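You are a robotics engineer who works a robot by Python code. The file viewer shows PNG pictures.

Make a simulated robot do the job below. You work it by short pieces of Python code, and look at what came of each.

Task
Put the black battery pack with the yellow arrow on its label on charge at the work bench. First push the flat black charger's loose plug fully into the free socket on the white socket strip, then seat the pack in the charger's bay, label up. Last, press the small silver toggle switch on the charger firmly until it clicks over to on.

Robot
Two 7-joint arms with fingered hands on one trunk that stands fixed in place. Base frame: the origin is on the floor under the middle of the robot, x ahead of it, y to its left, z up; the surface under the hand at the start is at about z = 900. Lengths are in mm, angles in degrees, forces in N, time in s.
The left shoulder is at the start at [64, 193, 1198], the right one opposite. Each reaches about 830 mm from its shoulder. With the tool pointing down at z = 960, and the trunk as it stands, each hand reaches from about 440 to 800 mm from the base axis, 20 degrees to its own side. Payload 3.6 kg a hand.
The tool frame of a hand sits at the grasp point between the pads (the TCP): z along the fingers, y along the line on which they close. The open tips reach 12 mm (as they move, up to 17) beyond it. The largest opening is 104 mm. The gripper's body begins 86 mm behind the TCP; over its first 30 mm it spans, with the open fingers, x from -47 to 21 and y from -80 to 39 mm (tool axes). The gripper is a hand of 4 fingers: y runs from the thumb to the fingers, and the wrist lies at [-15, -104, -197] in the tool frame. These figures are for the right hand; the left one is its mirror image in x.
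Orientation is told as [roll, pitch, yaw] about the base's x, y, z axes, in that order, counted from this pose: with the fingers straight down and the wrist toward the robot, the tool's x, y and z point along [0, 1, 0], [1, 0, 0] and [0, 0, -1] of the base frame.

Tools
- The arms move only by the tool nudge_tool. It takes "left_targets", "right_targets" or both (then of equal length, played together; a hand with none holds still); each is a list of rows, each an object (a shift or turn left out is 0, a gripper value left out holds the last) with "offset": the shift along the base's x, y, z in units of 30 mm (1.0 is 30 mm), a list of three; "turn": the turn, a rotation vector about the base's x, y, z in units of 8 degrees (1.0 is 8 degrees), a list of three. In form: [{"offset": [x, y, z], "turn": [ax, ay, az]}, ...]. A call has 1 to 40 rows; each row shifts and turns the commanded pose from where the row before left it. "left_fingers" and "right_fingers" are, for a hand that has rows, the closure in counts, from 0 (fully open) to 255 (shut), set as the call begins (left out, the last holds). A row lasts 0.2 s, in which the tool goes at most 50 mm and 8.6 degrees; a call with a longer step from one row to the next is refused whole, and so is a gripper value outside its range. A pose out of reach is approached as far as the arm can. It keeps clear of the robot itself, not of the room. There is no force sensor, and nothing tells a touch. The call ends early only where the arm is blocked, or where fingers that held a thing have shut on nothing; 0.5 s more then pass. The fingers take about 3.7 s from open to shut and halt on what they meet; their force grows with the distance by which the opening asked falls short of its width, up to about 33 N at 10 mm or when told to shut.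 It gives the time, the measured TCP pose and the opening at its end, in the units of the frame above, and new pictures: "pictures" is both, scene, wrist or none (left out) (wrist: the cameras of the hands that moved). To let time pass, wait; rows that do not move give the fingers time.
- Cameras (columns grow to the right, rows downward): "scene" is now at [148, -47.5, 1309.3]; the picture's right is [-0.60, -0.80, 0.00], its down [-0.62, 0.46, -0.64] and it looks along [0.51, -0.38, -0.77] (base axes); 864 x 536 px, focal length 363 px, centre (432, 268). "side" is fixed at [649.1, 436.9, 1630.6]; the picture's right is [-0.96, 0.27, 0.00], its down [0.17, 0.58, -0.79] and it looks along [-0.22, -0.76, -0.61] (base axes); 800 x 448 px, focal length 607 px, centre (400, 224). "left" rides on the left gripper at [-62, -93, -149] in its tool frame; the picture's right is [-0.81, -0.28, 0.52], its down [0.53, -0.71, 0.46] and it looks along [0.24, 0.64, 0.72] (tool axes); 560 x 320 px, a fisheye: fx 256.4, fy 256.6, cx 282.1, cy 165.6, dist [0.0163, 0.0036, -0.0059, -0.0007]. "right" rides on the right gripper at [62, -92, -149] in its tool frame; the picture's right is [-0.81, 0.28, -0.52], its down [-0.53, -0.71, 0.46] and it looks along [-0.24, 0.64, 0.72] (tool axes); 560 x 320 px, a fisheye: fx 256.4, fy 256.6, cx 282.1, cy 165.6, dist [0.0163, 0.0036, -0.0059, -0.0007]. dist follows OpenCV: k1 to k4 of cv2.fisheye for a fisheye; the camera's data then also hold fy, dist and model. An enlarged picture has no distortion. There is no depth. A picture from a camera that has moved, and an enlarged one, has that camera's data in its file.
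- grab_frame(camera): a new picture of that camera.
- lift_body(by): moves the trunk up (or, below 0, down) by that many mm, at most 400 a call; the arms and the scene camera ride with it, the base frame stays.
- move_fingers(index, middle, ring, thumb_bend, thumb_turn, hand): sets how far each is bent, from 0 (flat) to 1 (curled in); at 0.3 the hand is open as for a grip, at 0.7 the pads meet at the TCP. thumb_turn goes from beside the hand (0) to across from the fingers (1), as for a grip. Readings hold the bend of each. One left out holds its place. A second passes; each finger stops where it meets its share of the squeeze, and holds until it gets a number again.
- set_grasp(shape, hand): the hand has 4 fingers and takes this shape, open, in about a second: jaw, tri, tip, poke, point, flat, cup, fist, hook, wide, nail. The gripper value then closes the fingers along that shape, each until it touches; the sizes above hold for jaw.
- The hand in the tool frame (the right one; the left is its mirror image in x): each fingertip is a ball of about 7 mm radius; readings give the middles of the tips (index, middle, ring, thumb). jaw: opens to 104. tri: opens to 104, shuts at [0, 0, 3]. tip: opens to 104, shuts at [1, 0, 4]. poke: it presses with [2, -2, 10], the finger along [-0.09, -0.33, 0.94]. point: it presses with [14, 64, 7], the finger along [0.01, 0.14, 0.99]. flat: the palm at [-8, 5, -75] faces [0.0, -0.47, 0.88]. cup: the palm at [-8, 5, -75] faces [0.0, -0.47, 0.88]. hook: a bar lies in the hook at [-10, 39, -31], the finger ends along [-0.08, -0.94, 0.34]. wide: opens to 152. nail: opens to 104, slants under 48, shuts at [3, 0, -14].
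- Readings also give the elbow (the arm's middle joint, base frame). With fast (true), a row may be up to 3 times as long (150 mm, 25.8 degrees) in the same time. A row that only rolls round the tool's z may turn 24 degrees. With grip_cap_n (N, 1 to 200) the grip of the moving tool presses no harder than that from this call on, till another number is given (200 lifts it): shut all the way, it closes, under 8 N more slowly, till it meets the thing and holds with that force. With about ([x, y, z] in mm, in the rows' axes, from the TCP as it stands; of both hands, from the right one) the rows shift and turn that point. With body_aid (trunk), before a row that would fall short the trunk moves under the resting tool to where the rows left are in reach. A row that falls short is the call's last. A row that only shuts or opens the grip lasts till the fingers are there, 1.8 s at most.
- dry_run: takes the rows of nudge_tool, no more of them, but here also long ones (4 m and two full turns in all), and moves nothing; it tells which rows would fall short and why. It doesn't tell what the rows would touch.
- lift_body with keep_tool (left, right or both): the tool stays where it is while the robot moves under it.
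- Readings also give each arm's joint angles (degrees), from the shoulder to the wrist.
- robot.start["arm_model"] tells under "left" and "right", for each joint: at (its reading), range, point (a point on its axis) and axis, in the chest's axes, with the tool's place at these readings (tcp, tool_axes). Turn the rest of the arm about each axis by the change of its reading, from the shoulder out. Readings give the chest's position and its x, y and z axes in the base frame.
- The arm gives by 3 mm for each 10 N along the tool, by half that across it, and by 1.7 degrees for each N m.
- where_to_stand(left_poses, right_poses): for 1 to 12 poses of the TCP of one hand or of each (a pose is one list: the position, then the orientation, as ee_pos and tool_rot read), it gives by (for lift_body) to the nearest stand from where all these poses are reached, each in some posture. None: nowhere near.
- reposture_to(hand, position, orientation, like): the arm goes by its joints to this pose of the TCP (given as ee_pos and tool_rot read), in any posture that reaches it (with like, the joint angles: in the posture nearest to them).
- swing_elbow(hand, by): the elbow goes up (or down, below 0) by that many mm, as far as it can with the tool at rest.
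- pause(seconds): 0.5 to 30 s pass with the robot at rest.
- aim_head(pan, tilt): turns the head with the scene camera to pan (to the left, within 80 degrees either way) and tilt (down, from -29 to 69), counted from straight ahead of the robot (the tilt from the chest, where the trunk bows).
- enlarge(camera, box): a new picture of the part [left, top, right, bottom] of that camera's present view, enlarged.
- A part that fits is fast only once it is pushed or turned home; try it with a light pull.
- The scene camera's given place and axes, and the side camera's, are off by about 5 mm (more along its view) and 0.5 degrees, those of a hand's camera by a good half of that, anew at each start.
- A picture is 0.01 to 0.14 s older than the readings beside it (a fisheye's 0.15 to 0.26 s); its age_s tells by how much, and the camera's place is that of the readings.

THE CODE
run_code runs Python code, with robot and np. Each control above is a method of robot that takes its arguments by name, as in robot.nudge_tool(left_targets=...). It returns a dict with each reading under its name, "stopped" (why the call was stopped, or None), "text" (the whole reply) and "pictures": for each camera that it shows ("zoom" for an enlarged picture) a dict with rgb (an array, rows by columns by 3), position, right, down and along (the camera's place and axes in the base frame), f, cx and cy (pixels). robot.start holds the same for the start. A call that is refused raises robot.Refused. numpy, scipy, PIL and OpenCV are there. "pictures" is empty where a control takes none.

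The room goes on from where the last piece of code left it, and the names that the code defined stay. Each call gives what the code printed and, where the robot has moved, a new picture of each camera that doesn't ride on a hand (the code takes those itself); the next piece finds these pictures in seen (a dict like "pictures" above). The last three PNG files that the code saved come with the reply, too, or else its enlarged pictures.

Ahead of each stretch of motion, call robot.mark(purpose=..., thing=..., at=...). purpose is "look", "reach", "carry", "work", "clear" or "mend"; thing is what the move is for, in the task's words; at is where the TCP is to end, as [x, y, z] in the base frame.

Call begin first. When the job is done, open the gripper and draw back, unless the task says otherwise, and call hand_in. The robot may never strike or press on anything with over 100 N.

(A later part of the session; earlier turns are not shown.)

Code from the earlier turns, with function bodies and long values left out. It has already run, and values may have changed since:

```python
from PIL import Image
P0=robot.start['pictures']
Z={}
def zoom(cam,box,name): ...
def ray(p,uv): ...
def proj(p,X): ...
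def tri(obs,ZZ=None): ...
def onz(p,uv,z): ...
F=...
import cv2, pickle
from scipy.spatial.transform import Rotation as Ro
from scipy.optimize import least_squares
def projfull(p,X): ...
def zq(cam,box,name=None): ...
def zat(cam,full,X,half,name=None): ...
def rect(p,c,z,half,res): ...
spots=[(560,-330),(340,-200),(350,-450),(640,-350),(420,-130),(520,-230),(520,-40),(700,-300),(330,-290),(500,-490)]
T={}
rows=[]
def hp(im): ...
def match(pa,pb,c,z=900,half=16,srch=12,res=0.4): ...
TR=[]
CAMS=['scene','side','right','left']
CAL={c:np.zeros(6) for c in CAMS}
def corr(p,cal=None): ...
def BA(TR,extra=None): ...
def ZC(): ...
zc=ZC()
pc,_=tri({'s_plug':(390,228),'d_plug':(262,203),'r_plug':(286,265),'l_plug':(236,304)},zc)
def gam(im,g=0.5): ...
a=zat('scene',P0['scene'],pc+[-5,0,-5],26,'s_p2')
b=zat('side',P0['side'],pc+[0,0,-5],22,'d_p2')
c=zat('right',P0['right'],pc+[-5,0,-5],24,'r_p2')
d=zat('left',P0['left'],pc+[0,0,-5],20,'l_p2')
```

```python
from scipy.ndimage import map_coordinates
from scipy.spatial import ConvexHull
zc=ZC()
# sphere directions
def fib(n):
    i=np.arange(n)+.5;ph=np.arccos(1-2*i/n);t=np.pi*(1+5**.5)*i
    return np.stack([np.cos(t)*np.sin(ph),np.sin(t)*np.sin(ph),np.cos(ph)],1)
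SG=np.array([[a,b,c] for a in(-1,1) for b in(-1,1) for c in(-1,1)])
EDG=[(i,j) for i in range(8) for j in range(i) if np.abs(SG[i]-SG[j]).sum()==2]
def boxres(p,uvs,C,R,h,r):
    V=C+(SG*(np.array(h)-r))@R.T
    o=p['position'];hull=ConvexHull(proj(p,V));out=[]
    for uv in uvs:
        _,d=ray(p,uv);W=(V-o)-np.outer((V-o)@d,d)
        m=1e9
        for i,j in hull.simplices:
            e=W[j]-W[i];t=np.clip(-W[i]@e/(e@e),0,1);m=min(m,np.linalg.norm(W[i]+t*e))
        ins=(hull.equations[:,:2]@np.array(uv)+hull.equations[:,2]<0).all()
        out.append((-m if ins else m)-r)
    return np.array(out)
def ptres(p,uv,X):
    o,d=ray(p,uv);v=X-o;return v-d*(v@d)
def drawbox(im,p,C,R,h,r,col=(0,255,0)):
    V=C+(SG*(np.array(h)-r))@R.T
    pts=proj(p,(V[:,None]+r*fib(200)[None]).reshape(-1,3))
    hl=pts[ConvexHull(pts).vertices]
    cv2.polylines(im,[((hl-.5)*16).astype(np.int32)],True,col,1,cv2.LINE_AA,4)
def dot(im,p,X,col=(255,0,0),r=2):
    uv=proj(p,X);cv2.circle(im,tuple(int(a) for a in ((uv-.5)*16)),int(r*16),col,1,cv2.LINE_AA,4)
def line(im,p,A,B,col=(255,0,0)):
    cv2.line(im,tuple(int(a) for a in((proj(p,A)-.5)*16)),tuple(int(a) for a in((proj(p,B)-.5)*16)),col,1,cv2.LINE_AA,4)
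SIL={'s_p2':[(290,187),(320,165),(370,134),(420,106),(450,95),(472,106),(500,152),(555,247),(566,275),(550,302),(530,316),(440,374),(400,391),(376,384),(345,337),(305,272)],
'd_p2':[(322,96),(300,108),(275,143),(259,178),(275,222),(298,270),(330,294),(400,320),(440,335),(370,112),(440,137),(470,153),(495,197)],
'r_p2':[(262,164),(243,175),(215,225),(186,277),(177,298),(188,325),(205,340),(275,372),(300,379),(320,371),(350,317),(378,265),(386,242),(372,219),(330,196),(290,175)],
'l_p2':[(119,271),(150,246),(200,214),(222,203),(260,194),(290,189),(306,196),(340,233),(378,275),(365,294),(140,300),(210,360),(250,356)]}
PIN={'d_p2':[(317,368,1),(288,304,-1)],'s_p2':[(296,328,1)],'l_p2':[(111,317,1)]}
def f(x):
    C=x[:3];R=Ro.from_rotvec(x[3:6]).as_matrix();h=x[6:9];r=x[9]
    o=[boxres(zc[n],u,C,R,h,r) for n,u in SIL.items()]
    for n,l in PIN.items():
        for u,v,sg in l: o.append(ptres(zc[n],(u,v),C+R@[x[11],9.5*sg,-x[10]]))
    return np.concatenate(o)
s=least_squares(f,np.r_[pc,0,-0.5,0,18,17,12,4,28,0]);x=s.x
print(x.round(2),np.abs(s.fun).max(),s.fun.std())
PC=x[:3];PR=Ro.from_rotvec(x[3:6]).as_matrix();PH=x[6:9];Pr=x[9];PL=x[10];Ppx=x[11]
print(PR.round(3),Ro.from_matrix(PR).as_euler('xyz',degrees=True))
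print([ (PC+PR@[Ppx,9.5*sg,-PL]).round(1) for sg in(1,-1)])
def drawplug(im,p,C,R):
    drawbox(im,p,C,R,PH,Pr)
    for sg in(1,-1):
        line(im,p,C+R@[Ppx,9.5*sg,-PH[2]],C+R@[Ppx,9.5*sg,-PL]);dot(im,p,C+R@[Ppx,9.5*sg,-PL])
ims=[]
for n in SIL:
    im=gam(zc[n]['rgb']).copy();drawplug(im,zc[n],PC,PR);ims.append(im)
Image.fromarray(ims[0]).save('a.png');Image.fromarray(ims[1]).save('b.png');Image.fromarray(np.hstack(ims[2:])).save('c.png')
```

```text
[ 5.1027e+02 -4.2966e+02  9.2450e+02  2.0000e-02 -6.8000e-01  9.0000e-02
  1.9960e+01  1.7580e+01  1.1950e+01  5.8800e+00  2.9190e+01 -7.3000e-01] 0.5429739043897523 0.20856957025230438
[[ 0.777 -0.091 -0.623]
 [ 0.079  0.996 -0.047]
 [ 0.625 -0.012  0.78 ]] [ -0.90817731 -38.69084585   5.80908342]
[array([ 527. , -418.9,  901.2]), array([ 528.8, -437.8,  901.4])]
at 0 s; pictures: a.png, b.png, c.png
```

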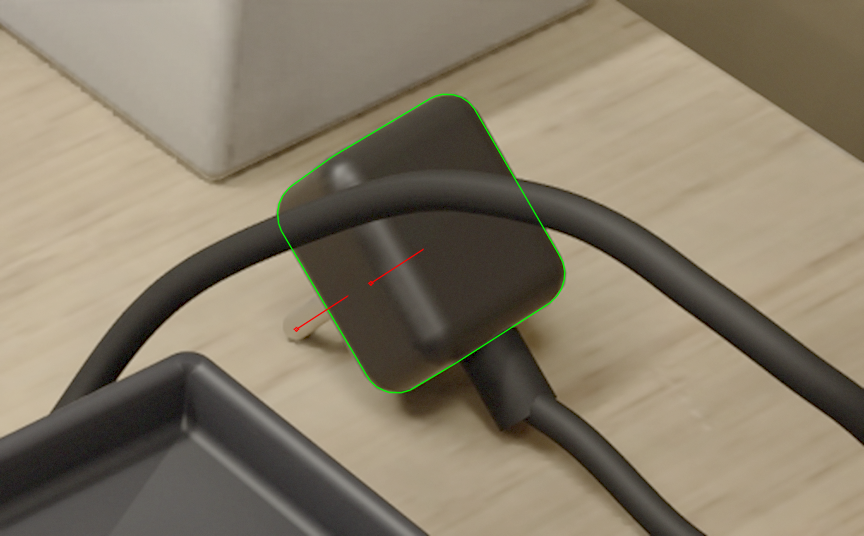

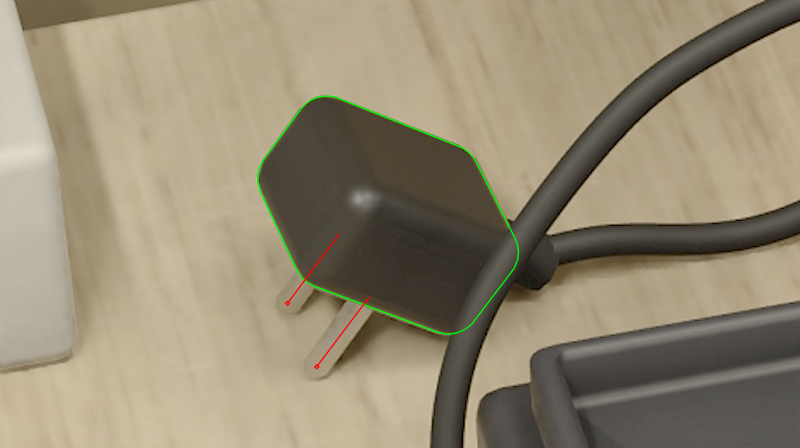

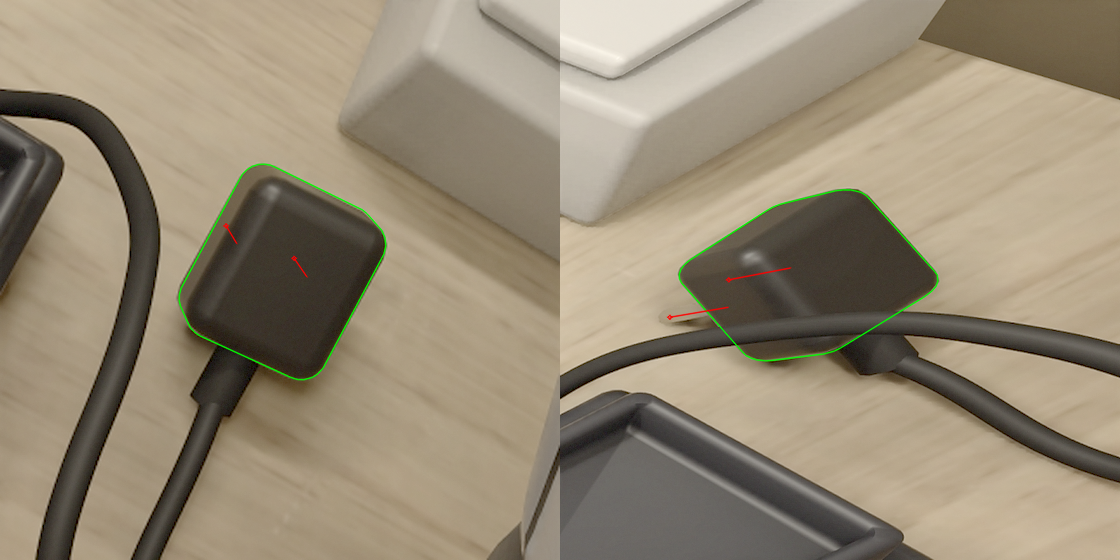

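```python
from scipy.interpolate import splprep,splev
def curve(pts,n=300):
    t,_=splprep(np.array(pts,float).T,s=0);return np.array(splev(np.linspace(0,1,n),t)).T
cd=curve([(338,442),(310,405),(296,360),(295,310),(305,262),(330,215),(365,168),(410,128),(470,99),(530,87),(580,84),(594,96),(575,122),(540,155),(490,193),(440,211),(390,217),(345,221)],600)
cs=[(190,318),(225,272),(265,243),(310,222),(360,206),(410,200),(470,212),(530,245),(590,290),(650,335),(685,378),(697,405),(670,421),(620,431),(560,413),(520,380),(490,348),(460,326)]
pa,pb=zc['s_plug'],zc['d_plug']
for uv in cs:
    o,d=ray(pa,uv);res=[]
    for w in cd:
        o2,d2=ray(pb,w);n=np.cross(d,d2);res.append((o2-o)@n/np.linalg.norm(n))
    res=np.array(res);idx=np.where(res[1:]*res[:-1]<0)[0]
    print(uv,[(int(i),tri({'s_plug':uv,'d_plug':cd[i]},zc)[0].tolist()) for i in idx])
print('table right edge',onz(pa,(497,86),899.5),onz(pa,(863,326),899.5),onz(pb,(90,113),899.5),onz(pb,(660,16),899.5))
print('strip bottom corners',onz(pa,(272,194),899.5),onz(pa,(10,3),899.5),onz(pb,(111,277),899.5))
print('strip top',tri({'s_plug':(281,62),'d_plug':(98,174),'r_plug':(413,82),'l_plug':(141,214)},zc))
for uv in [(424,128),(700,295),(377,430),(106,254)]: print('plate',onz(zc['s_sock'],uv,959.2))
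for n,o in {'rim far right':{'s_chg':(456,72),'r_chg':(487,204),'l_chg':(228,139),'d_plug':(343,275)},
 'rim near right':{'s_chg':(572,162),'r_chg':(421,313),'l_chg':(351,200),'d_plug':(506,247)},
 'rim near left':{'s_chg':(302,309),'r_chg':(178,180),'l_chg':(144,296)},
 'rim far left':{'s_chg':(195,197),'r_chg':(267,77),'l_chg':(62,229)},
 'nut':{'s_chg':(598,254),'r_chg':(349,364),'l_chg':(376,262)},
 'c1':{'s_chg':(238,235),'r_chg':(252,113),'l_chg':(86,246)},
 'c2':{'s_chg':(296,292),'r_chg':(210,168),'l_chg':(133,280)},
 'c3':{'s_chg':(288,211),'r_chg':(299,140),'l_chg':(116,229)},
 'c4':{'s_chg':(346,266),'r_chg':(258,196),'l_chg':(164,264)},
 'tube':{'s_chg':(343,512),'l_chg':(207,451)},
 }.items(): print(n,*tri(o,zc))
for n in P0: P0[n]['cam']=n
ps=corr(P0['scene'])
print('front edge',onz(ps,(617,233),899.5),onz(ps,(180,535),899.5))
zq('scene',[340,0,560,170],'s_back');Image.fromarray(gam(Z['s_back']['rgb'],.7)).save('a.png')
zq('scene',[440,200,760,480],'s_floor');Image.fromarray(gam(Z['s_floor']['rgb'],.6)).save('b.png')
```

```text
(190, 318) [(86, [514.5, -358.0, 924.0])]
(225, 272) [(120, [510.2, -366.1, 938.8])]
(265, 243) [(150, [502.9, -373.4, 949.7]), (464, [440.6, -315.8, 1013.7]), (571, [481.0, -353.2, 972.2])]
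(310, 222) [(182, [492.4, -379.4, 960.3]), (420, [425.6, -314.6, 1028.9])]
(360, 206) [(215, [480.2, -385.1, 970.0]), (392, [416.5, -319.9, 1036.1])]
(410, 200) [(248, [466.5, -389.0, 978.4]), (376, [418.4, -337.1, 1029.1])]
(470, 212) [(278, [451.5, -395.4, 980.7]), (326, [433.1, -374.2, 1000.9])]
(530, 245) [(273, [448.7, -417.9, 962.1]), (334, [425.1, -388.8, 989.6])]
(590, 290) [(250, [451.8, -451.8, 929.3]), (375, [404.0, -387.8, 989.9])]
(650, 335) [(233, [452.1, -486.0, 896.2]), (384, [394.7, -402.8, 975.1])]
(685, 378) [(209, [456.1, -516.3, 861.5]), (396, [387.9, -412.1, 961.4])]
(697, 405) [(191, [459.8, -533.2, 838.6]), (410, [388.9, -422.3, 946.6])]
(670, 421) [(168, [468.3, -533.3, 825.6]), (438, [399.5, -428.6, 930.4])]
(620, 431) [(142, [478.8, -521.8, 819.6]), (480, [416.1, -431.6, 913.2]), (549, [443.6, -471.1, 872.2])]
(560, 413) [(134, [485.4, -495.7, 836.7])]
(520, 380) [(143, [487.0, -473.6, 861.1]), (477, [424.5, -394.8, 944.5]), (552, [454.0, -432.0, 905.1])]
(490, 348) [(155, [486.7, -455.8, 883.1]), (456, [420.9, -376.1, 966.8]), (583, [470.3, -435.9, 904.0])]
(460, 326) [(160, [487.8, -441.4, 897.9]), (448, [421.4, -364.1, 979.3]), (598, [479.4, -431.6, 908.3])]
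table right edge [ 570.8 -536.   899.5] [ 414.7 -536.9  899.5] [ 560.8 -536.7  899.5] [ 321.4 -537.5  899.5]
strip bottom corners [ 570.  -436.9  899.5] [ 709.1 -434.3  899.5] [ 569.3 -434.1  899.5]
strip top (array([ 570.6, -436.6,  947.7]), [0.8, 1.3, 0.8, 1.4])
plate [ 667.2 -522.3  959.2]
plate [ 585.9 -522.8  959.2]
plate [ 586.4 -442.2  959.2]
plate [ 666.1 -440.   959.2]
rim far right [ 496.3 -365.   938.9] [0.3, 1.7, 2.7, 1.9]
rim near right [ 435.1 -364.1  940.4] [0.4, 1.1, 1.3, 0.8]
rim near left [ 435.5 -254.   940. ] [0.5, 0.8, 1.1]
rim far left [ 495.3 -254.9  940.3] [0.6, 0.6, 0.3]
nut [ 404.7 -348.9  931.6] [0.0, 0.1, 0.1]
c1 [ 479.4 -259.1  933.8] [0.9, 0.3, 0.6]
c2 [ 447.9 -260.   934. ] [0.7, 0.5, 0.7]
c3 [ 481.6 -281.1  930.3] [0.4, 0.3, 0.4]
c4 [ 449.3 -281.2  930.8] [0.1, 0.2, 0.3]
tube [ 356.1 -208.5  957.8] [0.1, 0.1]
front edge [ 298.5 -532.7  899.5] [302.7 127.5 899.5]
at 0 s; pictures: a.png, b.png
```

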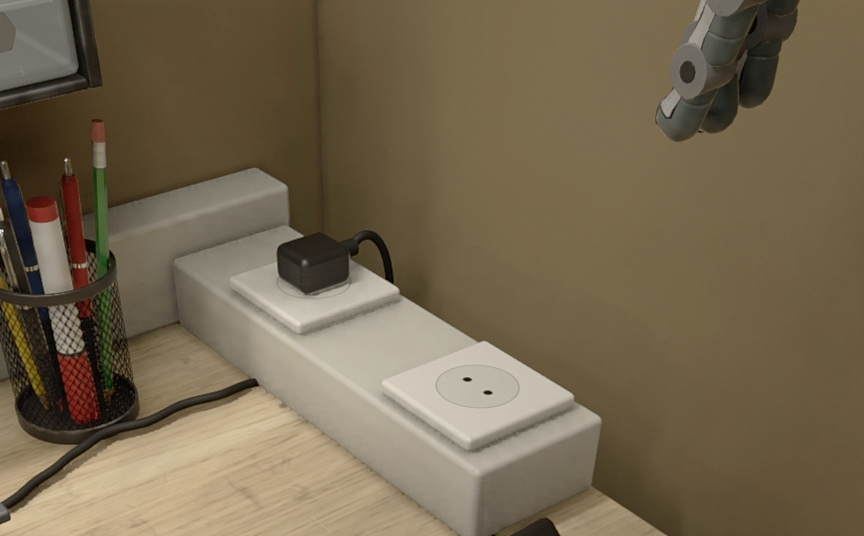

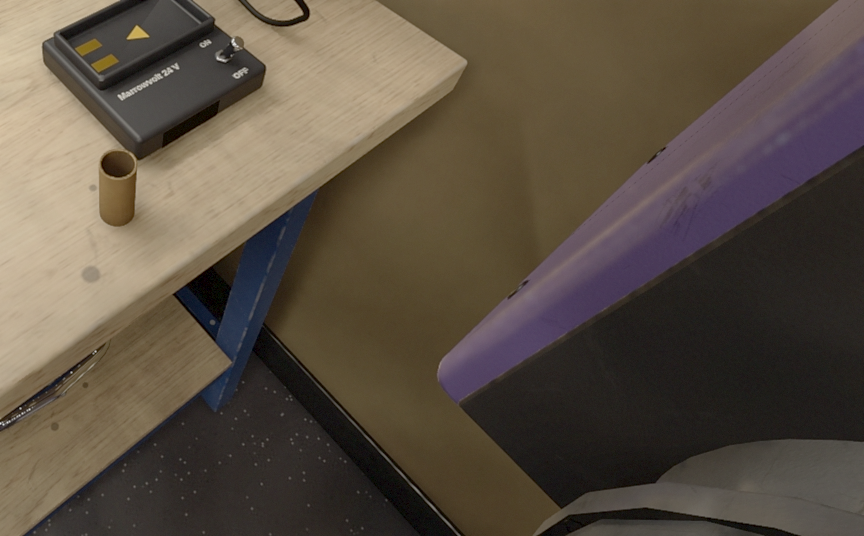

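```python
zc=ZC()
for uv in [(425,535),(255,352),(340,443)]: print('skirting',onz(zc['s_floor'],uv,0))
for uv in [(318,20),(321,220)]:
    o,d=ray(zc['s_back'],uv)
    for X in(880,900,920,940): print('corner',(o+d*(X-o[0])/d[0]).round(0))
print('back rail',onz(zc['s_back'],(178,321),899.5))
pd_=corr(P0['side'])
print('cab',tri({'a':(340,27),'b':(150,355)},{'a':ps,'b':pd_}))
print('other plug',tri({'a':(412,82),'b':(174,231)},{'a':ps,'b':pd_}))
print('green',tri({'a':(291,187),'b':(324,343)},{'a':ps,'b':pd_}))
print('gauge knob',tri({'a':(184,345),'b':(480,434)},{'a':ps,'b':pd_}),'zero',tri({'a':(205,388),'b':(516,433)},{'a':ps,'b':pd_}))
zq('side',[370,0,570,150],'d_hand');Image.fromarray(gam(Z['d_hand']['rgb'],.7)).save('a.png')
zq('side',[380,110,600,300],'d_lhand');Image.fromarray(gam(Z['d_lhand']['rgb'],.7)).save('b.png')
zq('scene',[500,0,680,100],'s_hand');Image.fromarray(gam(Z['s_hand']['rgb'],.7)).save('c.png')
```

```text
skirting [-4.000e-01 -5.926e+02  0.000e+00]
skirting [ 393.1 -586.3    0. ]
skirting [ 181.5 -590.4    0. ]
corner [ 880. -548. 1080.]
corner [ 900. -562. 1073.]
corner [ 920. -576. 1067.]
corner [ 940. -590. 1060.]
corner [ 880. -546.  957.]
corner [ 900. -560.  947.]
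corner [ 920. -573.  937.]
corner [ 940. -587.  927.]
back rail [ 914.9 -436.8  899.5]
cab (array([ 820.3, -274.7, 1031.3]), [96.9, 96.9])
other plug (array([ 800.1, -482.5,  972.4]), [1.0, 1.0])
green (array([ 593.4, -133.4,  993.1]), [0.5, 0.5])
gauge knob (array([435.5,  51.5, 980.8]), [1.1, 1.1]) zero (array([387.1,  52.1, 964.8]), [0.2, 0.2])
at 0 s; pictures: a.png, b.png, c.png
```

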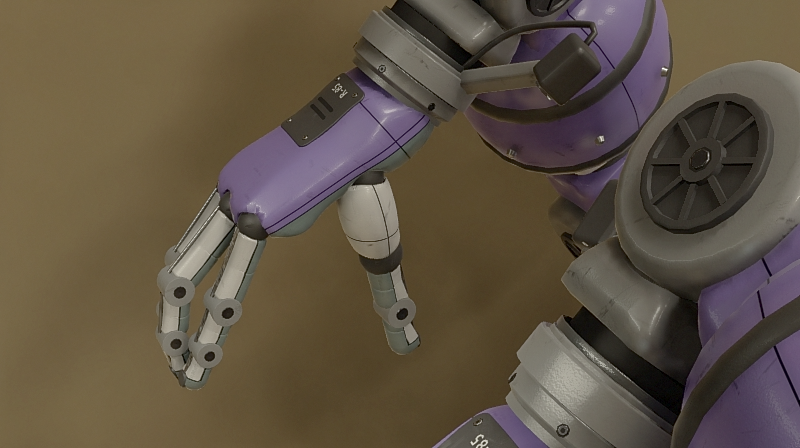

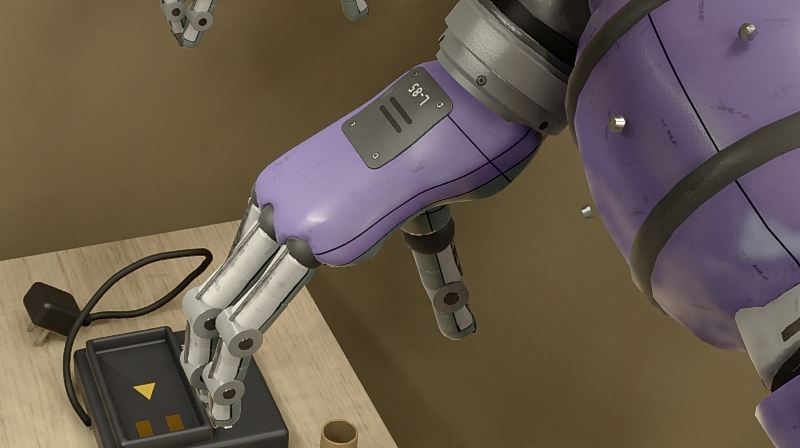

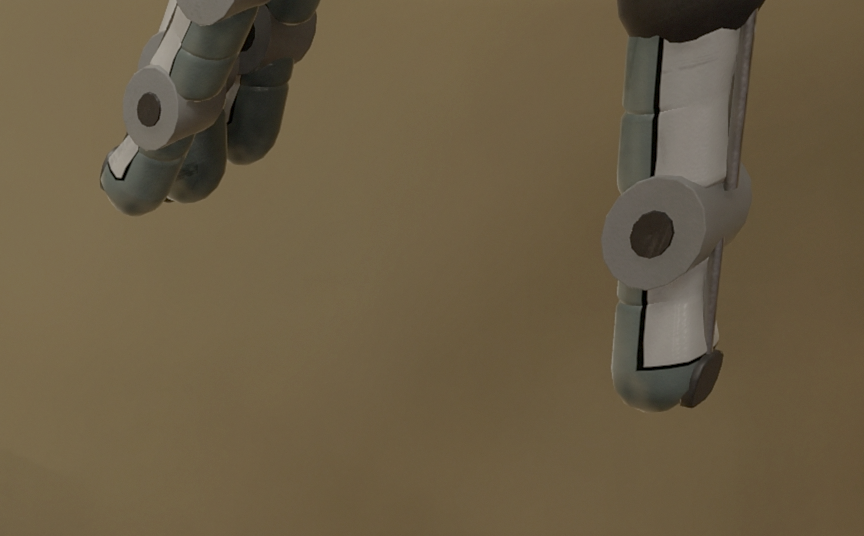

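```python
np.set_printoptions(suppress=True,linewidth=150)
zc=ZC()
B0=np.array([[0,1,0],[1,0,0],[0,0,-1.]]).T
def Rt(rpy): return Ro.from_euler('xyz',rpy,degrees=True).as_matrix()@B0
def rpy(R): return Ro.from_matrix(R@B0.T).as_euler('xyz',degrees=True)
S=robot.start
tp=np.array(S['right_ee_pos']);tR=Rt(S['right_tool_rot'])
for n,o in {'thumbIP':{'d_hand':(404,313),'s_hand':(652,234)},'idxDIP':{'d_hand':(211,356),'s_hand':(148,108)},'thumbtip':{'d_hand':(404,338),'s_hand':(657,368)},'idxtip':{'d_hand':(196,377),'s_hand':(137,183)}}.items():
    X,e=tri(o,zc);print(n,(tR.T@(X-tp)).round(1),e)
def ony(p,uv,y):
    o,d=ray(p,uv);return o+d*(y-o[1])/d[1]
for n,uv,xx in [('idxPIP',(228,312),20),('idxMCP',(251,226),10),('thMCP',(380,258),0),('thMCPl',(358,258),0),('thMCPr',(402,254),0),('thbase',(367,180),0),('thfat_l',(338,210),0),('thfat_r',(396,205),0),('cam',(568,68),62)]:
    print(n,(tR.T@(ony(zc['d_hand'],uv,tp[1]+xx)-tp)).round(1))
AM=S['arm_model']['right']
def fk(q,st=S):
    R=np.eye(3);t=np.zeros(3);pts=[]
    for i in range(7):
        a=R@np.array(AM['axis'][i]);p=R@np.array(AM['point'][i])+t;pts.append(p)
        Q=Ro.from_rotvec(a/np.linalg.norm(a)*np.radians(q[i]-AM['at'][i])).as_matrix()
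        R=Q@R;t=Q@(t-p)+p
    CA=np.array(st['chest axes']).T;cp=np.array(st['chest position'])
    return cp+CA@(R@np.array(AM['tcp'])+t),CA@R@np.array(AM['tool_axes']).T,np.array([cp+CA@p for p in pts])
print([a.round(2) for a in fk(S['right_joint angles'])])
def graspR(lean):
    y=-PR[:,1];z=-(PR[:,2]*np.cos(np.radians(lean))+PR[:,0]*np.sin(np.radians(lean)))
    return np.stack([np.cross(y,z),y,z],1)
def row(p0,R0,p1,R1): return {'offset':((np.array(p1)-p0)/30).tolist(),'turn':(np.degrees(Ro.from_matrix(R1@R0.T).as_rotvec())/8).tolist()}
SK=np.array([628.15,-483.3,959.2]);RS=Ro.from_euler('z',90,degrees=True).as_matrix()
for lean in(0,20,35):
    G=graspR(lean);G2=RS@PR.T@G
    print(lean,rpy(G).round(1),rpy(G2).round(1))
    W=[(tp,tR),(PC-G[:,2]*90,G),(PC,G),(PC+[20,0,90],G),(SK+[0,0,50],G2),(SK+[0,0,12],G2)]
    r=robot.dry_run(right_targets=[row(*W[i],*W[i+1]) for i in range(len(W)-1)]);print(r['text']);print(r.keys())
```

```text
thumbIP [ 11.5 -56.3 -20. ] [0.2, 0.2]
idxDIP [ 16.3  50.2 -13. ] [0.0, 0.0]
thumbtip [  1.4 -61.8   1.2] [1.0, 1.0]
idxtip [ 8.3 55.8  2.8] [0.5, 0.5]
idxPIP [ 20.   42.6 -38.4]
idxMCP [ 10.   28.1 -78.1]
thMCP [  0.  -45.5 -47.4]
thMCPl [  0.  -33.3 -48.9]
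thMCPr [  0.  -57.6 -48.1]
thbase [  0.  -35.7 -90.6]
thfat_l [  0.  -21.  -76.5]
thfat_r [  0.  -52.3 -75.4]
cam [  62.  -106.7 -160.9]
[array([ 357.97, -375.04, 1184.32]), array([[-0.,  1.,  0.],
       [ 1.,  0., -0.],
       [-0.,  0., -1.]]), array([[  63.64, -124.6 , 1197.97],
       [  63.64, -192.6 , 1197.97],
       [  64.46, -285.21, 1184.69],
       [  85.89, -504.32, 1175.08],
       [ 147.21, -484.89, 1247.21],
       [ 253.41, -389.72, 1381.53],
       [ 286.51, -389.79, 1337.59]])]
0 [ 38.7  -0.7 -84.8] [ 0.  0. -0.]
every row is in reach
right fingertips at the last pose, as now bent (base frame): [[685.0, -477.0, 968.0], [686.0, -494.0, 967.0], [686.0, -511.0, 971.0], [568.0, -483.0, 969.0]]
dict_keys(['stopped', 'text', 'every row is in reach', 'right fingertips at the last pose, as now bent (base frame)', 'pictures'])
20 [ 18.7  -0.7 -84.8] [-20.   0.  -0.]
every row is in reach
right fingertips at the last pose, as now bent (base frame): [[685.0, -478.0, 966.0], [686.0, -494.0, 971.0], [686.0, -509.0, 981.0], [568.0, -483.0, 969.0]]
dict_keys(['stopped', 'text', 'every row is in reach', 'right fingertips at the last pose, as now bent (base frame)', 'pictures'])
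35 [  3.7  -0.7 -84.8] [-35.   0.  -0.]
every row is in reach
right fingertips at the last pose, as now bent (base frame): [[685.0, -480.0, 965.0], [686.0, -494.0, 974.0], [686.0, -506.0, 987.0], [568.0, -484.0, 970.0]]
dict_keys(['stopped', 'text', 'every row is in reach', 'right fingertips at the last pose, as now bent (base frame)', 'pictures'])
at 0 s; pictures: scene, side
```

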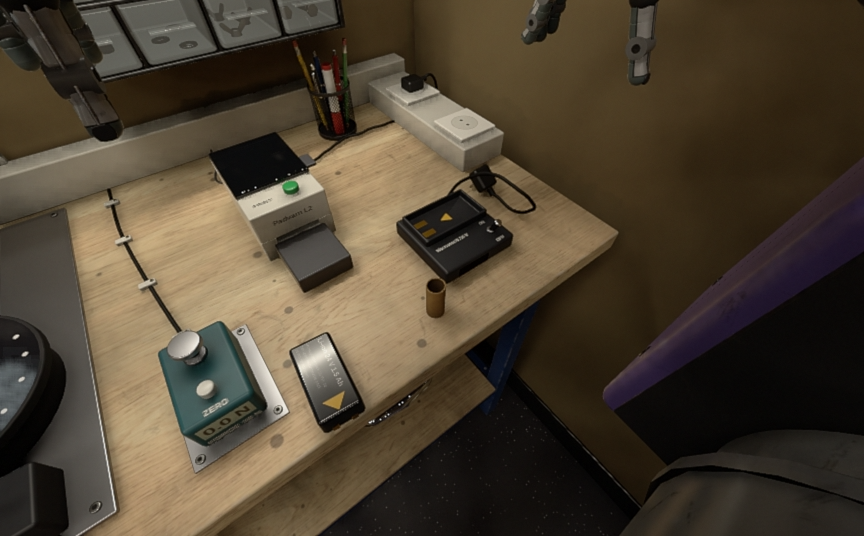

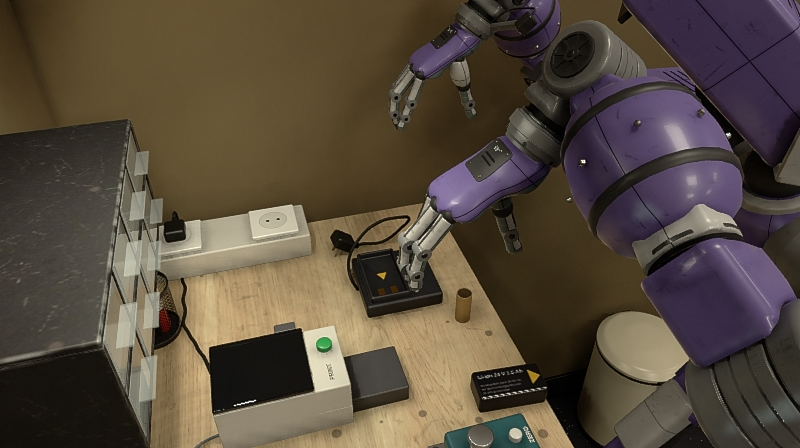

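```python
cord=curve([[512,-325,912],[514.5,-358,924],[510.2,-366.1,938.8],[502.9,-373.4,949.7],[492.4,-379.4,960.3],[480.2,-385.1,970],[466.5,-389,978.4],[448,-392,986],[425,-394,988],[405,-398,983],[394.7,-402.8,975.1],[387.9,-412.1,961.4],[388.9,-422.3,946.6],[399.5,-428.6,930.4],[416.1,-431.6,913.2],[454,-432,905],[479.4,-431.6,908.3]])
print('len',np.linalg.norm(np.diff(cord,axis=0),axis=1).sum())
for lean in(0,15,22,30,39):
    G=graspR(lean);L=(cord-(PC+G[:,0]*2.5))@G
    m=(np.abs(L[:,0])<16);print(lean,L[m][[0,m.sum()//2,-1]].round(0).tolist())
lo,hi=np.array(AM['range']).T
def ik(p,R,q0,st=S,ez=None,w=0.02):
    def f(q):
        a,b,pts=fk(q,st)
        r=[a-p,np.degrees(Ro.from_matrix(b@R.T).as_rotvec())*3,(q-q0)*w]
        if ez is not None: r.append([(pts[3,2]-ez)*.3])
        return np.concatenate(r)
    s=least_squares(f,np.clip(q0,lo+.1,hi-.1),bounds=(lo,hi));return s.x,np.abs(s.fun[:6]).max()
G=graspR(22);G2=RS@PR.T@G
q0=np.array(S['right_joint angles'])
for nm,p,R in [('pre',PC-G[:,2]*90,G),('grasp',PC,G),('sock',SK+[0,0,40],G2),('pack',[349,-47,920],Rt([0,0,84.5])),('bay',[465,-310,955],Rt([0,0,0]))]:
    q,e=ik(np.array(p),R,q0);pts=fk(q)[2];print(nm,q.round(0),round(e,1),pts[3].round(0),pts[5].round(0));q0=q
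    for ez in(1000,1100,1200,1300,1400):
        q,e=ik(np.array(p),R,q0,ez=ez);pts=fk(q)[2];print('    ',q.round(0),round(e,1),pts[3].round(0),pts[5].round(0))
```

```text
len 345.1574099893524
0 [[-1.0, -104.0, 16.0], [11.0, -54.0, -27.0], [-16.0, -42.0, -92.0]]
15 [[3.0, -104.0, 15.0], [8.0, -61.0, -16.0], [-16.0, -44.0, -64.0]]
22 [[5.0, -104.0, 14.0], [8.0, -64.0, -11.0], [-15.0, -46.0, -53.0]]
30 [[7.0, -104.0, 13.0], [7.0, -66.0, -9.0], [-15.0, -49.0, -44.0]]
39 [[9.0, -104.0, 11.0], [7.0, -68.0, -6.0], [-15.0, -51.0, -36.0]]
pre [  58.   61.  -18.  116.   29. -115.  105.] 0.0 [ 173. -460. 1077.] [ 404. -331. 1194.]
     [  49.   50.   -3.  118.   17. -115.   93.] 8.3 [ 171. -431. 1025.] [ 393. -338. 1186.]
     [  62.   65.  -25.  116.   34. -112.  110.] 0.0 [ 169. -471. 1100.] [ 404. -331. 1194.]
     [117.  77. -93. 116.  50. -98. 127.] 0.0 [ 162. -490. 1199.] [ 404. -331. 1194.]
     [ 162.   68. -147.  116.   60.  -85.  137.] 1.6 [ 172. -475. 1278.] [ 408. -329. 1195.]
     [ 162.   64. -147.  114.   63.  -85.  137.] 6.9 [ 186. -466. 1290.] [ 420. -321. 1199.]
grasp [  53.   56.  -24.  108.   21. -104.  109.] 0.0 [ 171. -444. 1046.] [ 430. -330. 1108.]
     [  47.   45.  -11.  108.    9. -107.   96.] 0.0 [ 173. -409. 1000.] [ 430. -330. 1108.]
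     [ 67.  66. -46. 108.  31. -98. 120.] 0.0 [ 176. -468. 1100.] [ 430. -330. 1108.]
     [ 121.   70. -114.  108.   46.  -84.  137.] 0.0 [ 197. -476. 1200.] [ 430. -330. 1108.]
     [ 146.   60. -147.  107.   55.  -73.  146.] 1.6 [ 222. -455. 1262.] [ 433. -328. 1110.]
     [ 146.   58. -147.  106.   58.  -74.  146.] 5.2 [ 229. -450. 1267.] [ 440. -324. 1114.]
sock [ 83.  53. -36.  74.  40. -73.  -1.] 0.0 [ 245. -432. 1108.] [ 524. -423. 1188.]
     [ 75.  21.  17.  76.   0. -85. -34.] 2.9 [ 299. -312. 1030.] [ 519. -421. 1184.]
     [ 81.  51. -31.  74.  38. -74.  -3.] 0.0 [ 248. -426. 1100.] [ 524. -423. 1188.]
     [117.  62. -94.  74.  61. -56.  15.] 0.0 [ 236. -454. 1200.] [ 524. -423. 1188.]
     [ 147.   52. -147.   74.   81.  -37.   24.] 0.6 [ 251. -428. 1285.] [ 524. -423. 1188.]
     [ 148.   51. -147.   74.   81.  -38.   24.] 4.1 [ 252. -427. 1287.] [ 526. -419. 1193.]
pack [ 66.  45. -50. 131.  74. -75. -15.] 0.0 [ 229. -398. 1030.] [ 354. -152. 1117.]
     [ 59.  40. -42. 131.  71. -82. -18.] 0.0 [ 218. -380. 1000.] [ 354. -152. 1117.]
     [ 86.  52. -74. 131.  78. -59. -11.] 0.0 [ 252. -423. 1100.] [ 354. -152. 1117.]
     [ 119.   51. -111.  131.   83.  -38.   -7.] 0.0 [ 280. -420. 1200.] [ 354. -152. 1117.]
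     [ 144.   38. -142.  131.   88.  -14.   -3.] 0.0 [ 301. -371. 1300.] [ 354. -152. 1117.]
     [ 150.   30. -147.  131.   90.   -9.    1.] 6.5 [ 306. -337. 1334.] [ 354. -142. 1126.]
bay [ 57.  78. -36. 125.  54. -66.  46.] 0.0 [ 126. -494. 1142.] [ 361. -325. 1152.]
     [ 38.  48.   2. 125.  43. -91.  24.] 0.0 [ 135. -425. 1000.] [ 361. -325. 1152.]
     [ 43.  71. -17. 125.  52. -73.  41.] 0.0 [ 124. -484. 1100.] [ 361. -325. 1152.]
     [ 124.   82. -109.  125.   55.  -56.   54.] 0.0 [ 133. -498. 1199.] [ 361. -325. 1152.]
     [ 158.   74. -147.  124.   57.  -50.   62.] 4.4 [ 154. -488. 1248.] [ 369. -317. 1156.]
     [ 158.   69. -147.  123.   60.  -52.   63.] 10.7 [ 172. -479. 1264.] [ 380. -306. 1162.]
at 0 s; pictures: none, as the robot has not moved
```

```python
from scipy.interpolate import PchipInterpolator
from scipy.spatial.transform import Slerp
CMD=[np.array(S['right_ee_pos'],float),Rt(S['right_tool_rot'])]
LAST=S
def plan(W,v=32,w=6.5,ease=True,nmin=1):
    W=[(CMD[0],CMD[1])]+[(np.array(p,float),R) for p,R in W]
    Pp=np.array([p for p,_ in W]);RR=Ro.from_matrix(np.array([R for _,R in W]))
    d=[max(np.linalg.norm(Pp[i+1]-Pp[i])/v,np.degrees((RR[i+1]*RR[i].inv()).magnitude())/w,1e-3) for i in range(len(W)-1)]
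    t=np.r_[0,np.cumsum(d)];fp=PchipInterpolator(t,Pp);fr=Slerp(t,RR)
    n=max(nmin,int(np.ceil(t[-1]+(2 if ease and t[-1]>1.5 else 0))))
    wt=np.array([min(1,(i+1)/3,(n-i)/3) for i in range(n)]) if ease else np.ones(n)
    u=np.clip(np.r_[0,np.cumsum(wt)]/wt.sum()*t[-1],0,t[-1])
    Q=[(fp(a),fr(a).as_matrix()) for a in u]
    return [row(*Q[i],*Q[i+1]) for i in range(n)],Q
def rep(r):
    global LAST;LAST=r
    print('stop:',r['stopped'],'t',r['time_s'],'pos',r['right_ee_pos'],'rot',r['right_tool_rot'],'cmd',CMD[0].round(1),rpy(CMD[1]).round(1),'w',r['right_grip_width'])
    print('  tips',r['right_fingertips'],'bend',r['right_bend'],'\n  q',r['right_joint angles'],'elbow',r['right_elbow'],'chest',r['chest position'])
def go(W,v=32,w=6.5,ease=True,hold=0,nmin=1,**kw):
    rows,Q=plan(W,v,w,ease,nmin)
    r=robot.nudge_tool(right_targets=rows+[{'offset':[0,0,0]}]*hold,**kw)
    CMD[0],CMD[1]=Q[-1]
    if r['stopped']: print(r['text']);CMD[0],CMD[1]=np.array(r['right_ee_pos'],float),Rt(r['right_tool_rot'])
    rep(r);return r
def pose(r=None):
    r=r or LAST;return np.array(r['right_ee_pos'],float),Rt(r['right_tool_rot'])
def tips(r=None):
    r=r or LAST;p,R=pose(r);return p+np.array(r['right_fingertips'])@R.T
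G=graspR(23)
pre=PC+[3,0,62]
Gm=Slerp([0,1],Ro.from_matrix([CMD[1],G]))(0.85).as_matrix()
W=[(PC+[-8,2,125],Gm),(pre,G)]
rows,Q=plan(W);print(len(rows),robot.dry_run(right_targets=rows)['text'])
robot.mark(purpose='reach',thing="charger's loose plug",at=PC.round(0).tolist())
rep(robot.set_grasp(shape='tri',hand='right'))
r=go(W,right_fingers=122)
print(tips().round(1))
def snap(cam):
    p=robot.grab_frame(camera=cam)['pictures'][cam];p['cam']=cam;return p
FULL={}
def look(X,hs=40,hd=35,hr=60,g=.6,hl=None):
    out=[]
    for cam,h in [('scene',hs),('side',hd),('right',hr),('left',hl)]:
        if h:
            FULL[cam]=snap(cam);out.append(zat(cam,FULL[cam],X,h,cam))
    if hs: Image.fromarray(gam(Z['scene']['rgb'],g)).save('a.png')
    if hd: Image.fromarray(gam(Z['side']['rgb'],g)).save('b.png')
    l=[Z[c]['rgb'] for c,h in(('right',hr),('left',hl)) if h]
    if l: Image.fromarray(gam(np.hstack(l),g)).save('c.png')
    return out
L1=look(PC+[0,0,30],hs=60,hd=55,hr=90,hl=40)
```

```text
16 every row is in reach
right fingertips at the last pose, as now bent (base frame): [[524.0, -486.0, 986.0], [508.0, -489.0, 980.0], [491.0, -491.0, 980.0], [507.0, -371.0, 984.0]]
stop: None t 0.9 pos [359.3, -375.2, 1183.7] rot [0.0, 0.0, 0.0] cmd [ 359.3 -375.2 1183.6] [0. 0. 0.] w 102.0
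  tips [[9.2, 57.7, 2.9], [-9.6, 59.0, 4.3], [-25.3, -7.5, -50.2], [0.0, -59.5, 2.4]] bend [0.31, 0.3, 0.92, 0.3, 0.97] 
  q [29.2, 81.7, 44.5, 125.0, 90.5, -102.8, 29.9] elbow [86.7, -502.6, 1175.8] chest [45.6, -0.0, 1206.6]
stop: None t 4.6 pos [511.5, -429.4, 986.0] rot [15.7, -0.8, -84.6] cmd [ 513.3 -429.7  986.5] [ 15.7  -0.7 -84.8] w 53.4
  tips [[7.5, 33.9, 4.5], [-9.5, 33.7, 4.2], [-25.2, -6.4, -55.0], [0.4, -34.9, 2.3]] bend [0.49, 0.49, 0.95, 0.5, 1.0] 
  q [-21.2, 120.5, 28.5, 109.1, 62.5, -75.9, 139.8] elbow [204.4, -453.8, 1294.5] chest [45.8, 0.1, 1206.6]
[[ 523.1 -462.4  984.2]
 [ 506.7 -463.8  979.9]
 [ 471.9 -426.1 1032. ]
 [ 509.2 -394.6  983.4]]
at 5 s; pictures: scene, side, a.png, b.png, c.png
```

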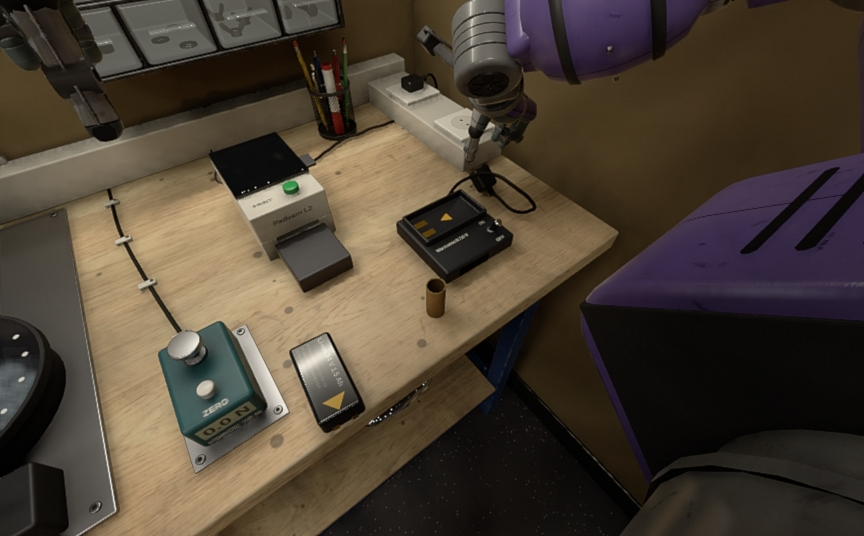

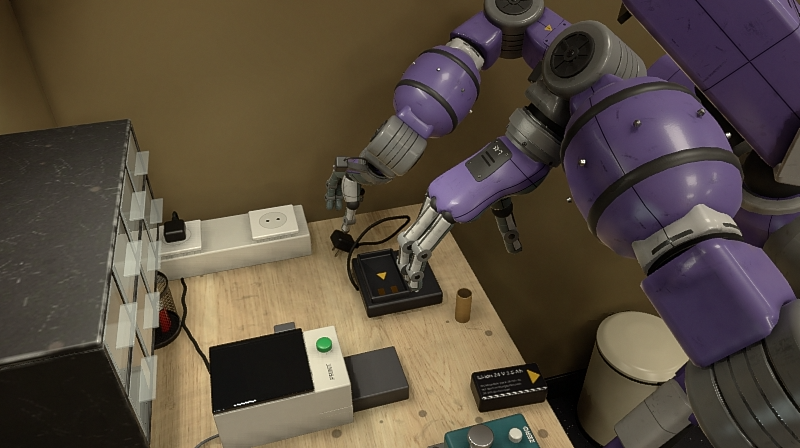

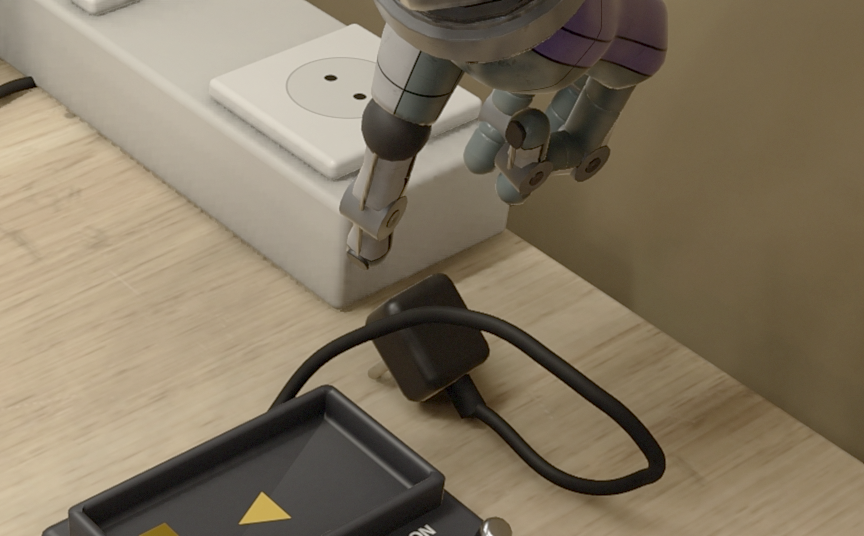

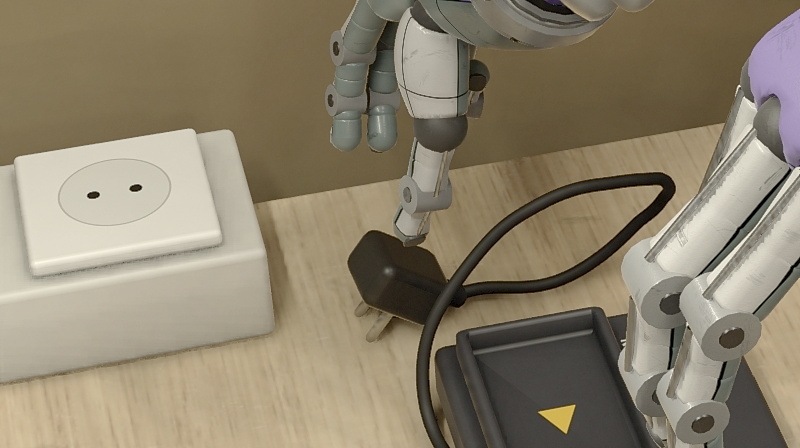

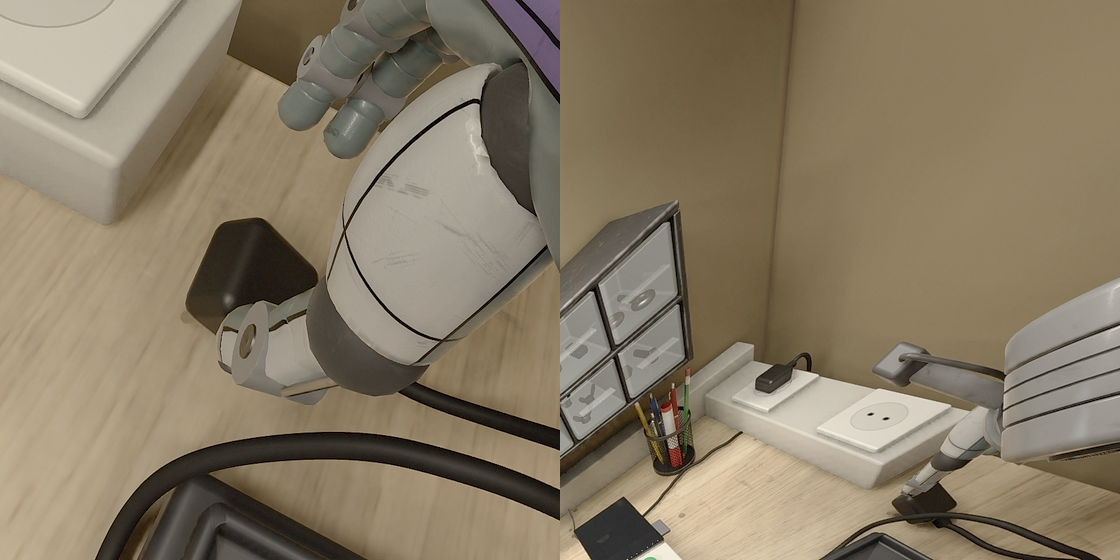

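```python
def circ(im,p,X,r,col=(0,255,255)):
    dot(im,p,X,col,r*p['f']/((X-p['position'])@p['along']))
def overlay(L,C=None,R=None,fn=None,g=.6):
    ims=[]
    for p in L:
        q=corr(p);im=gam(p['rgb'],g).copy()
        if C is not None: drawplug(im,q,C,R)
        for t in tips()[[0,1,3]]: circ(im,q,t,7.5)
        if fn: fn(im,q)
        ims.append(im)
    for im,n in zip(ims[:2]+([np.hstack(ims[2:])] if len(ims)>2 else []),'abc'): Image.fromarray(im).save(n+'.png')
overlay(L1[:3],PC,PR)
zc=ZC()
print(tri({'scene':(479,158),'side':(345,136),'right':(301,108)},zc),tri({'scene':(511,188),'side':(382,137),'right':(344,137)},zc))
print(tri({'scene':(479,158),'side':(345,136)},zc),tri({'scene':(511,188),'side':(382,137)},zc))
print(tri({'scene':(330.5,77.5),'side':(93.5,195)},zc),tri({'scene':(359.5,96.5),'side':(136,188)},zc))
```

```text
(array([ 525.2, -460.4,  984.6]), [0.8, 0.7, 0.4]) (array([ 508.7, -462. ,  979.6]), [0.6, 0.9, 0.7])
(array([ 524.9, -460. ,  984.8]), [0.7, 0.7]) (array([ 508.2, -461.4,  980. ]), [0.6, 0.6])
(array([ 637.6, -483.2,  959.3]), [0.1, 0.1]) (array([ 618.5, -483.2,  959.2]), [0.1, 0.1])
at 5 s; pictures: a.png, b.png, c.png
```

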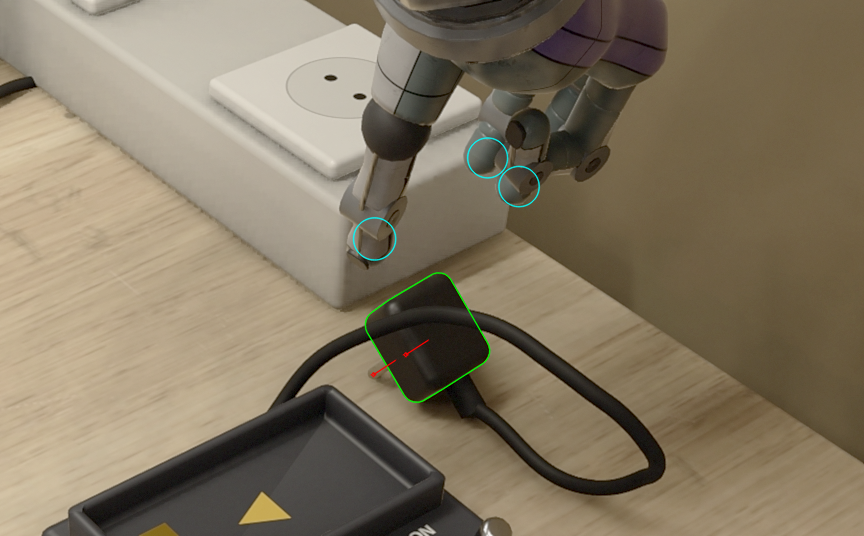

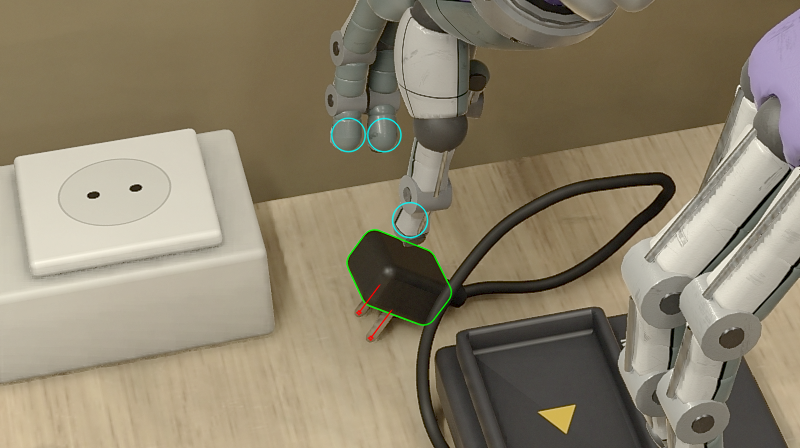

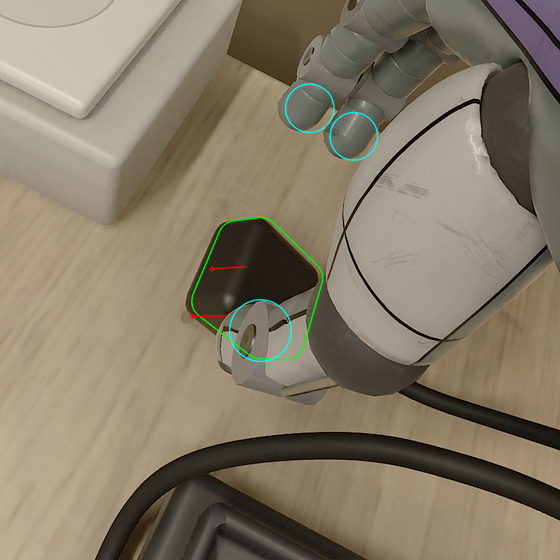

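```python
def addpatches(pts,hr=45):
    n=0
    for c in pts:
        X=[*c,899.5]
        u,v=projfull(FULL['right'],X)
        if not(5<u<555 and 5<v<315): continue
        pr=zat('right',FULL['right'],X,hr);uv=proj(pr,X)
        if not(60<uv[0]<500 and 60<uv[1]<500): continue
        obs=[(pr,proj(pr,[*c,900]))]
        for cam in('scene','side'):
            pp=zat(cam,FULL[cam],X,35);m=match(pr,pp,c,half=13)
            if m: obs.append((pp,m[0]))
        if len(obs)>1: TR.append((obs,True,np.array([*c,900.])));n+=1;print(c,len(obs),end='; ')
    return n
print(addpatches([(555,-400),(560,-350),(600,-380),(640,-350),(640,-400),(600,-330),(545,-470),(535,-510),(690,-380),(560,-300),(450,-470),(400,-490),(340,-400),(620,-280)]))
TIPOBS=[(L1[0],(479,158),tips()[0]),(L1[0],(511,188),tips()[1]),(L1[1],(345,136),tips()[0]),(L1[1],(382,137),tips()[1]),(L1[2],(301,108),tips()[0]),(L1[2],(344,137),tips()[1]),
(Z['s_hand'],(137,183),tips(S)[0]),(Z['s_hand'],(657,368),tips(S)[3]),(Z['d_hand'],(404,338),tips(S)[3])]
def extra(cal,x): return np.concatenate([ptres(corr(p,cal),uv,X)/1.2 for p,uv,X in TIPOBS])
s=BA(TR,extra)
print((extra(CAL,0)*1.2).reshape(-1,3).round(1))
zc=ZC()
for k,v in F.items(): print(k,*tri(v,zc))
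def f(x):
    C=x[:3];R=Ro.from_rotvec(x[3:6]).as_matrix();h=x[6:9];r=x[9]
    o=[boxres(zc[n],u,C,R,h,r) for n,u in SIL.items()]
    for n,l in PIN.items():
        for u,v,sg in l: o.append(ptres(zc[n],(u,v),C+R@[0,9.5*sg,-x[10]]))
    return np.concatenate(o)
s=least_squares(f,x[:11]);x=s.x;print(x.round(2),s.fun.std())
PC=x[:3];PR=Ro.from_rotvec(x[3:6]).as_matrix();PH=x[6:9];Pr=x[9];PL=x[10];Ppx=0
print(Ro.from_matrix(PR).as_euler('xyz',degrees=True))
overlay(L1[:3],PC,PR)
```

```text
(555, -400) 2; (560, -350) 3; (600, -380) 3; (640, -350) 3; (640, -400) 3; (600, -330) 3; (690, -380) 3; 7
scene [-1.96 -3.03 -4.33 -0.19  0.1  -0.28]
side [ 1.29 -1.88  3.    0.    0.01  0.09]
right [ 2.98 -2.09  1.04  0.28  0.15  0.2 ]
left [ 3.82 -0.3   4.53 -0.27  0.26  0.15]
table 900.3187285185458 rms 0.13618976958941492 max 1.2455119409325022
[[-2.4 -1.8 -0.5]
 [-2.1 -1.7 -0.1]
 [-1.9  0.5 -0.4]
 [-1.6  0.3 -0. ]
 [-1.2 -0.1  0.1]
 [-1.6 -0.4  0.4]
 [ 0.3 -0.2  1.1]
 [ 0.4  0.2 -0. ]
 [ 1.5  0.3 -1.6]]
hA [ 637.6 -483.9  959.8] [0.1, 0.2, 0.3]
hB [ 618.5 -483.9  959.8] [0.1, 0.1, 0.2]
bt [ 466.1 -302.3  931.8] [0.2, 0.1, 0.3, 0.1]
bf [ 474.2 -318.9  931.8] [0.2, 0.3, 0.1, 0.0]
bn [ 457.3 -318.5  931.2] [0.5, 0.5, 1.8, 0.9]
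pt [303.6 -45.2 934.3] [0.0, 0.2, 0.2]
pr [317.6 -59.1 934.3] [0.0, 0.1, 0.1, 0.1]
pl [320.  -34.  934.5] [0.1, 0.1, 0.1, 0.1]
sw [ 393.8 -350.5  956. ] [0.1, 0.4, 0.4]
[ 510.68 -430.52  925.22    0.03   -0.66    0.09   19.92   17.59   11.94    6.     28.9 ] 0.22004532400454968
[ -0.28434384 -37.72421075   5.44537774]
at 5 s; pictures: a.png, b.png, c.png
```

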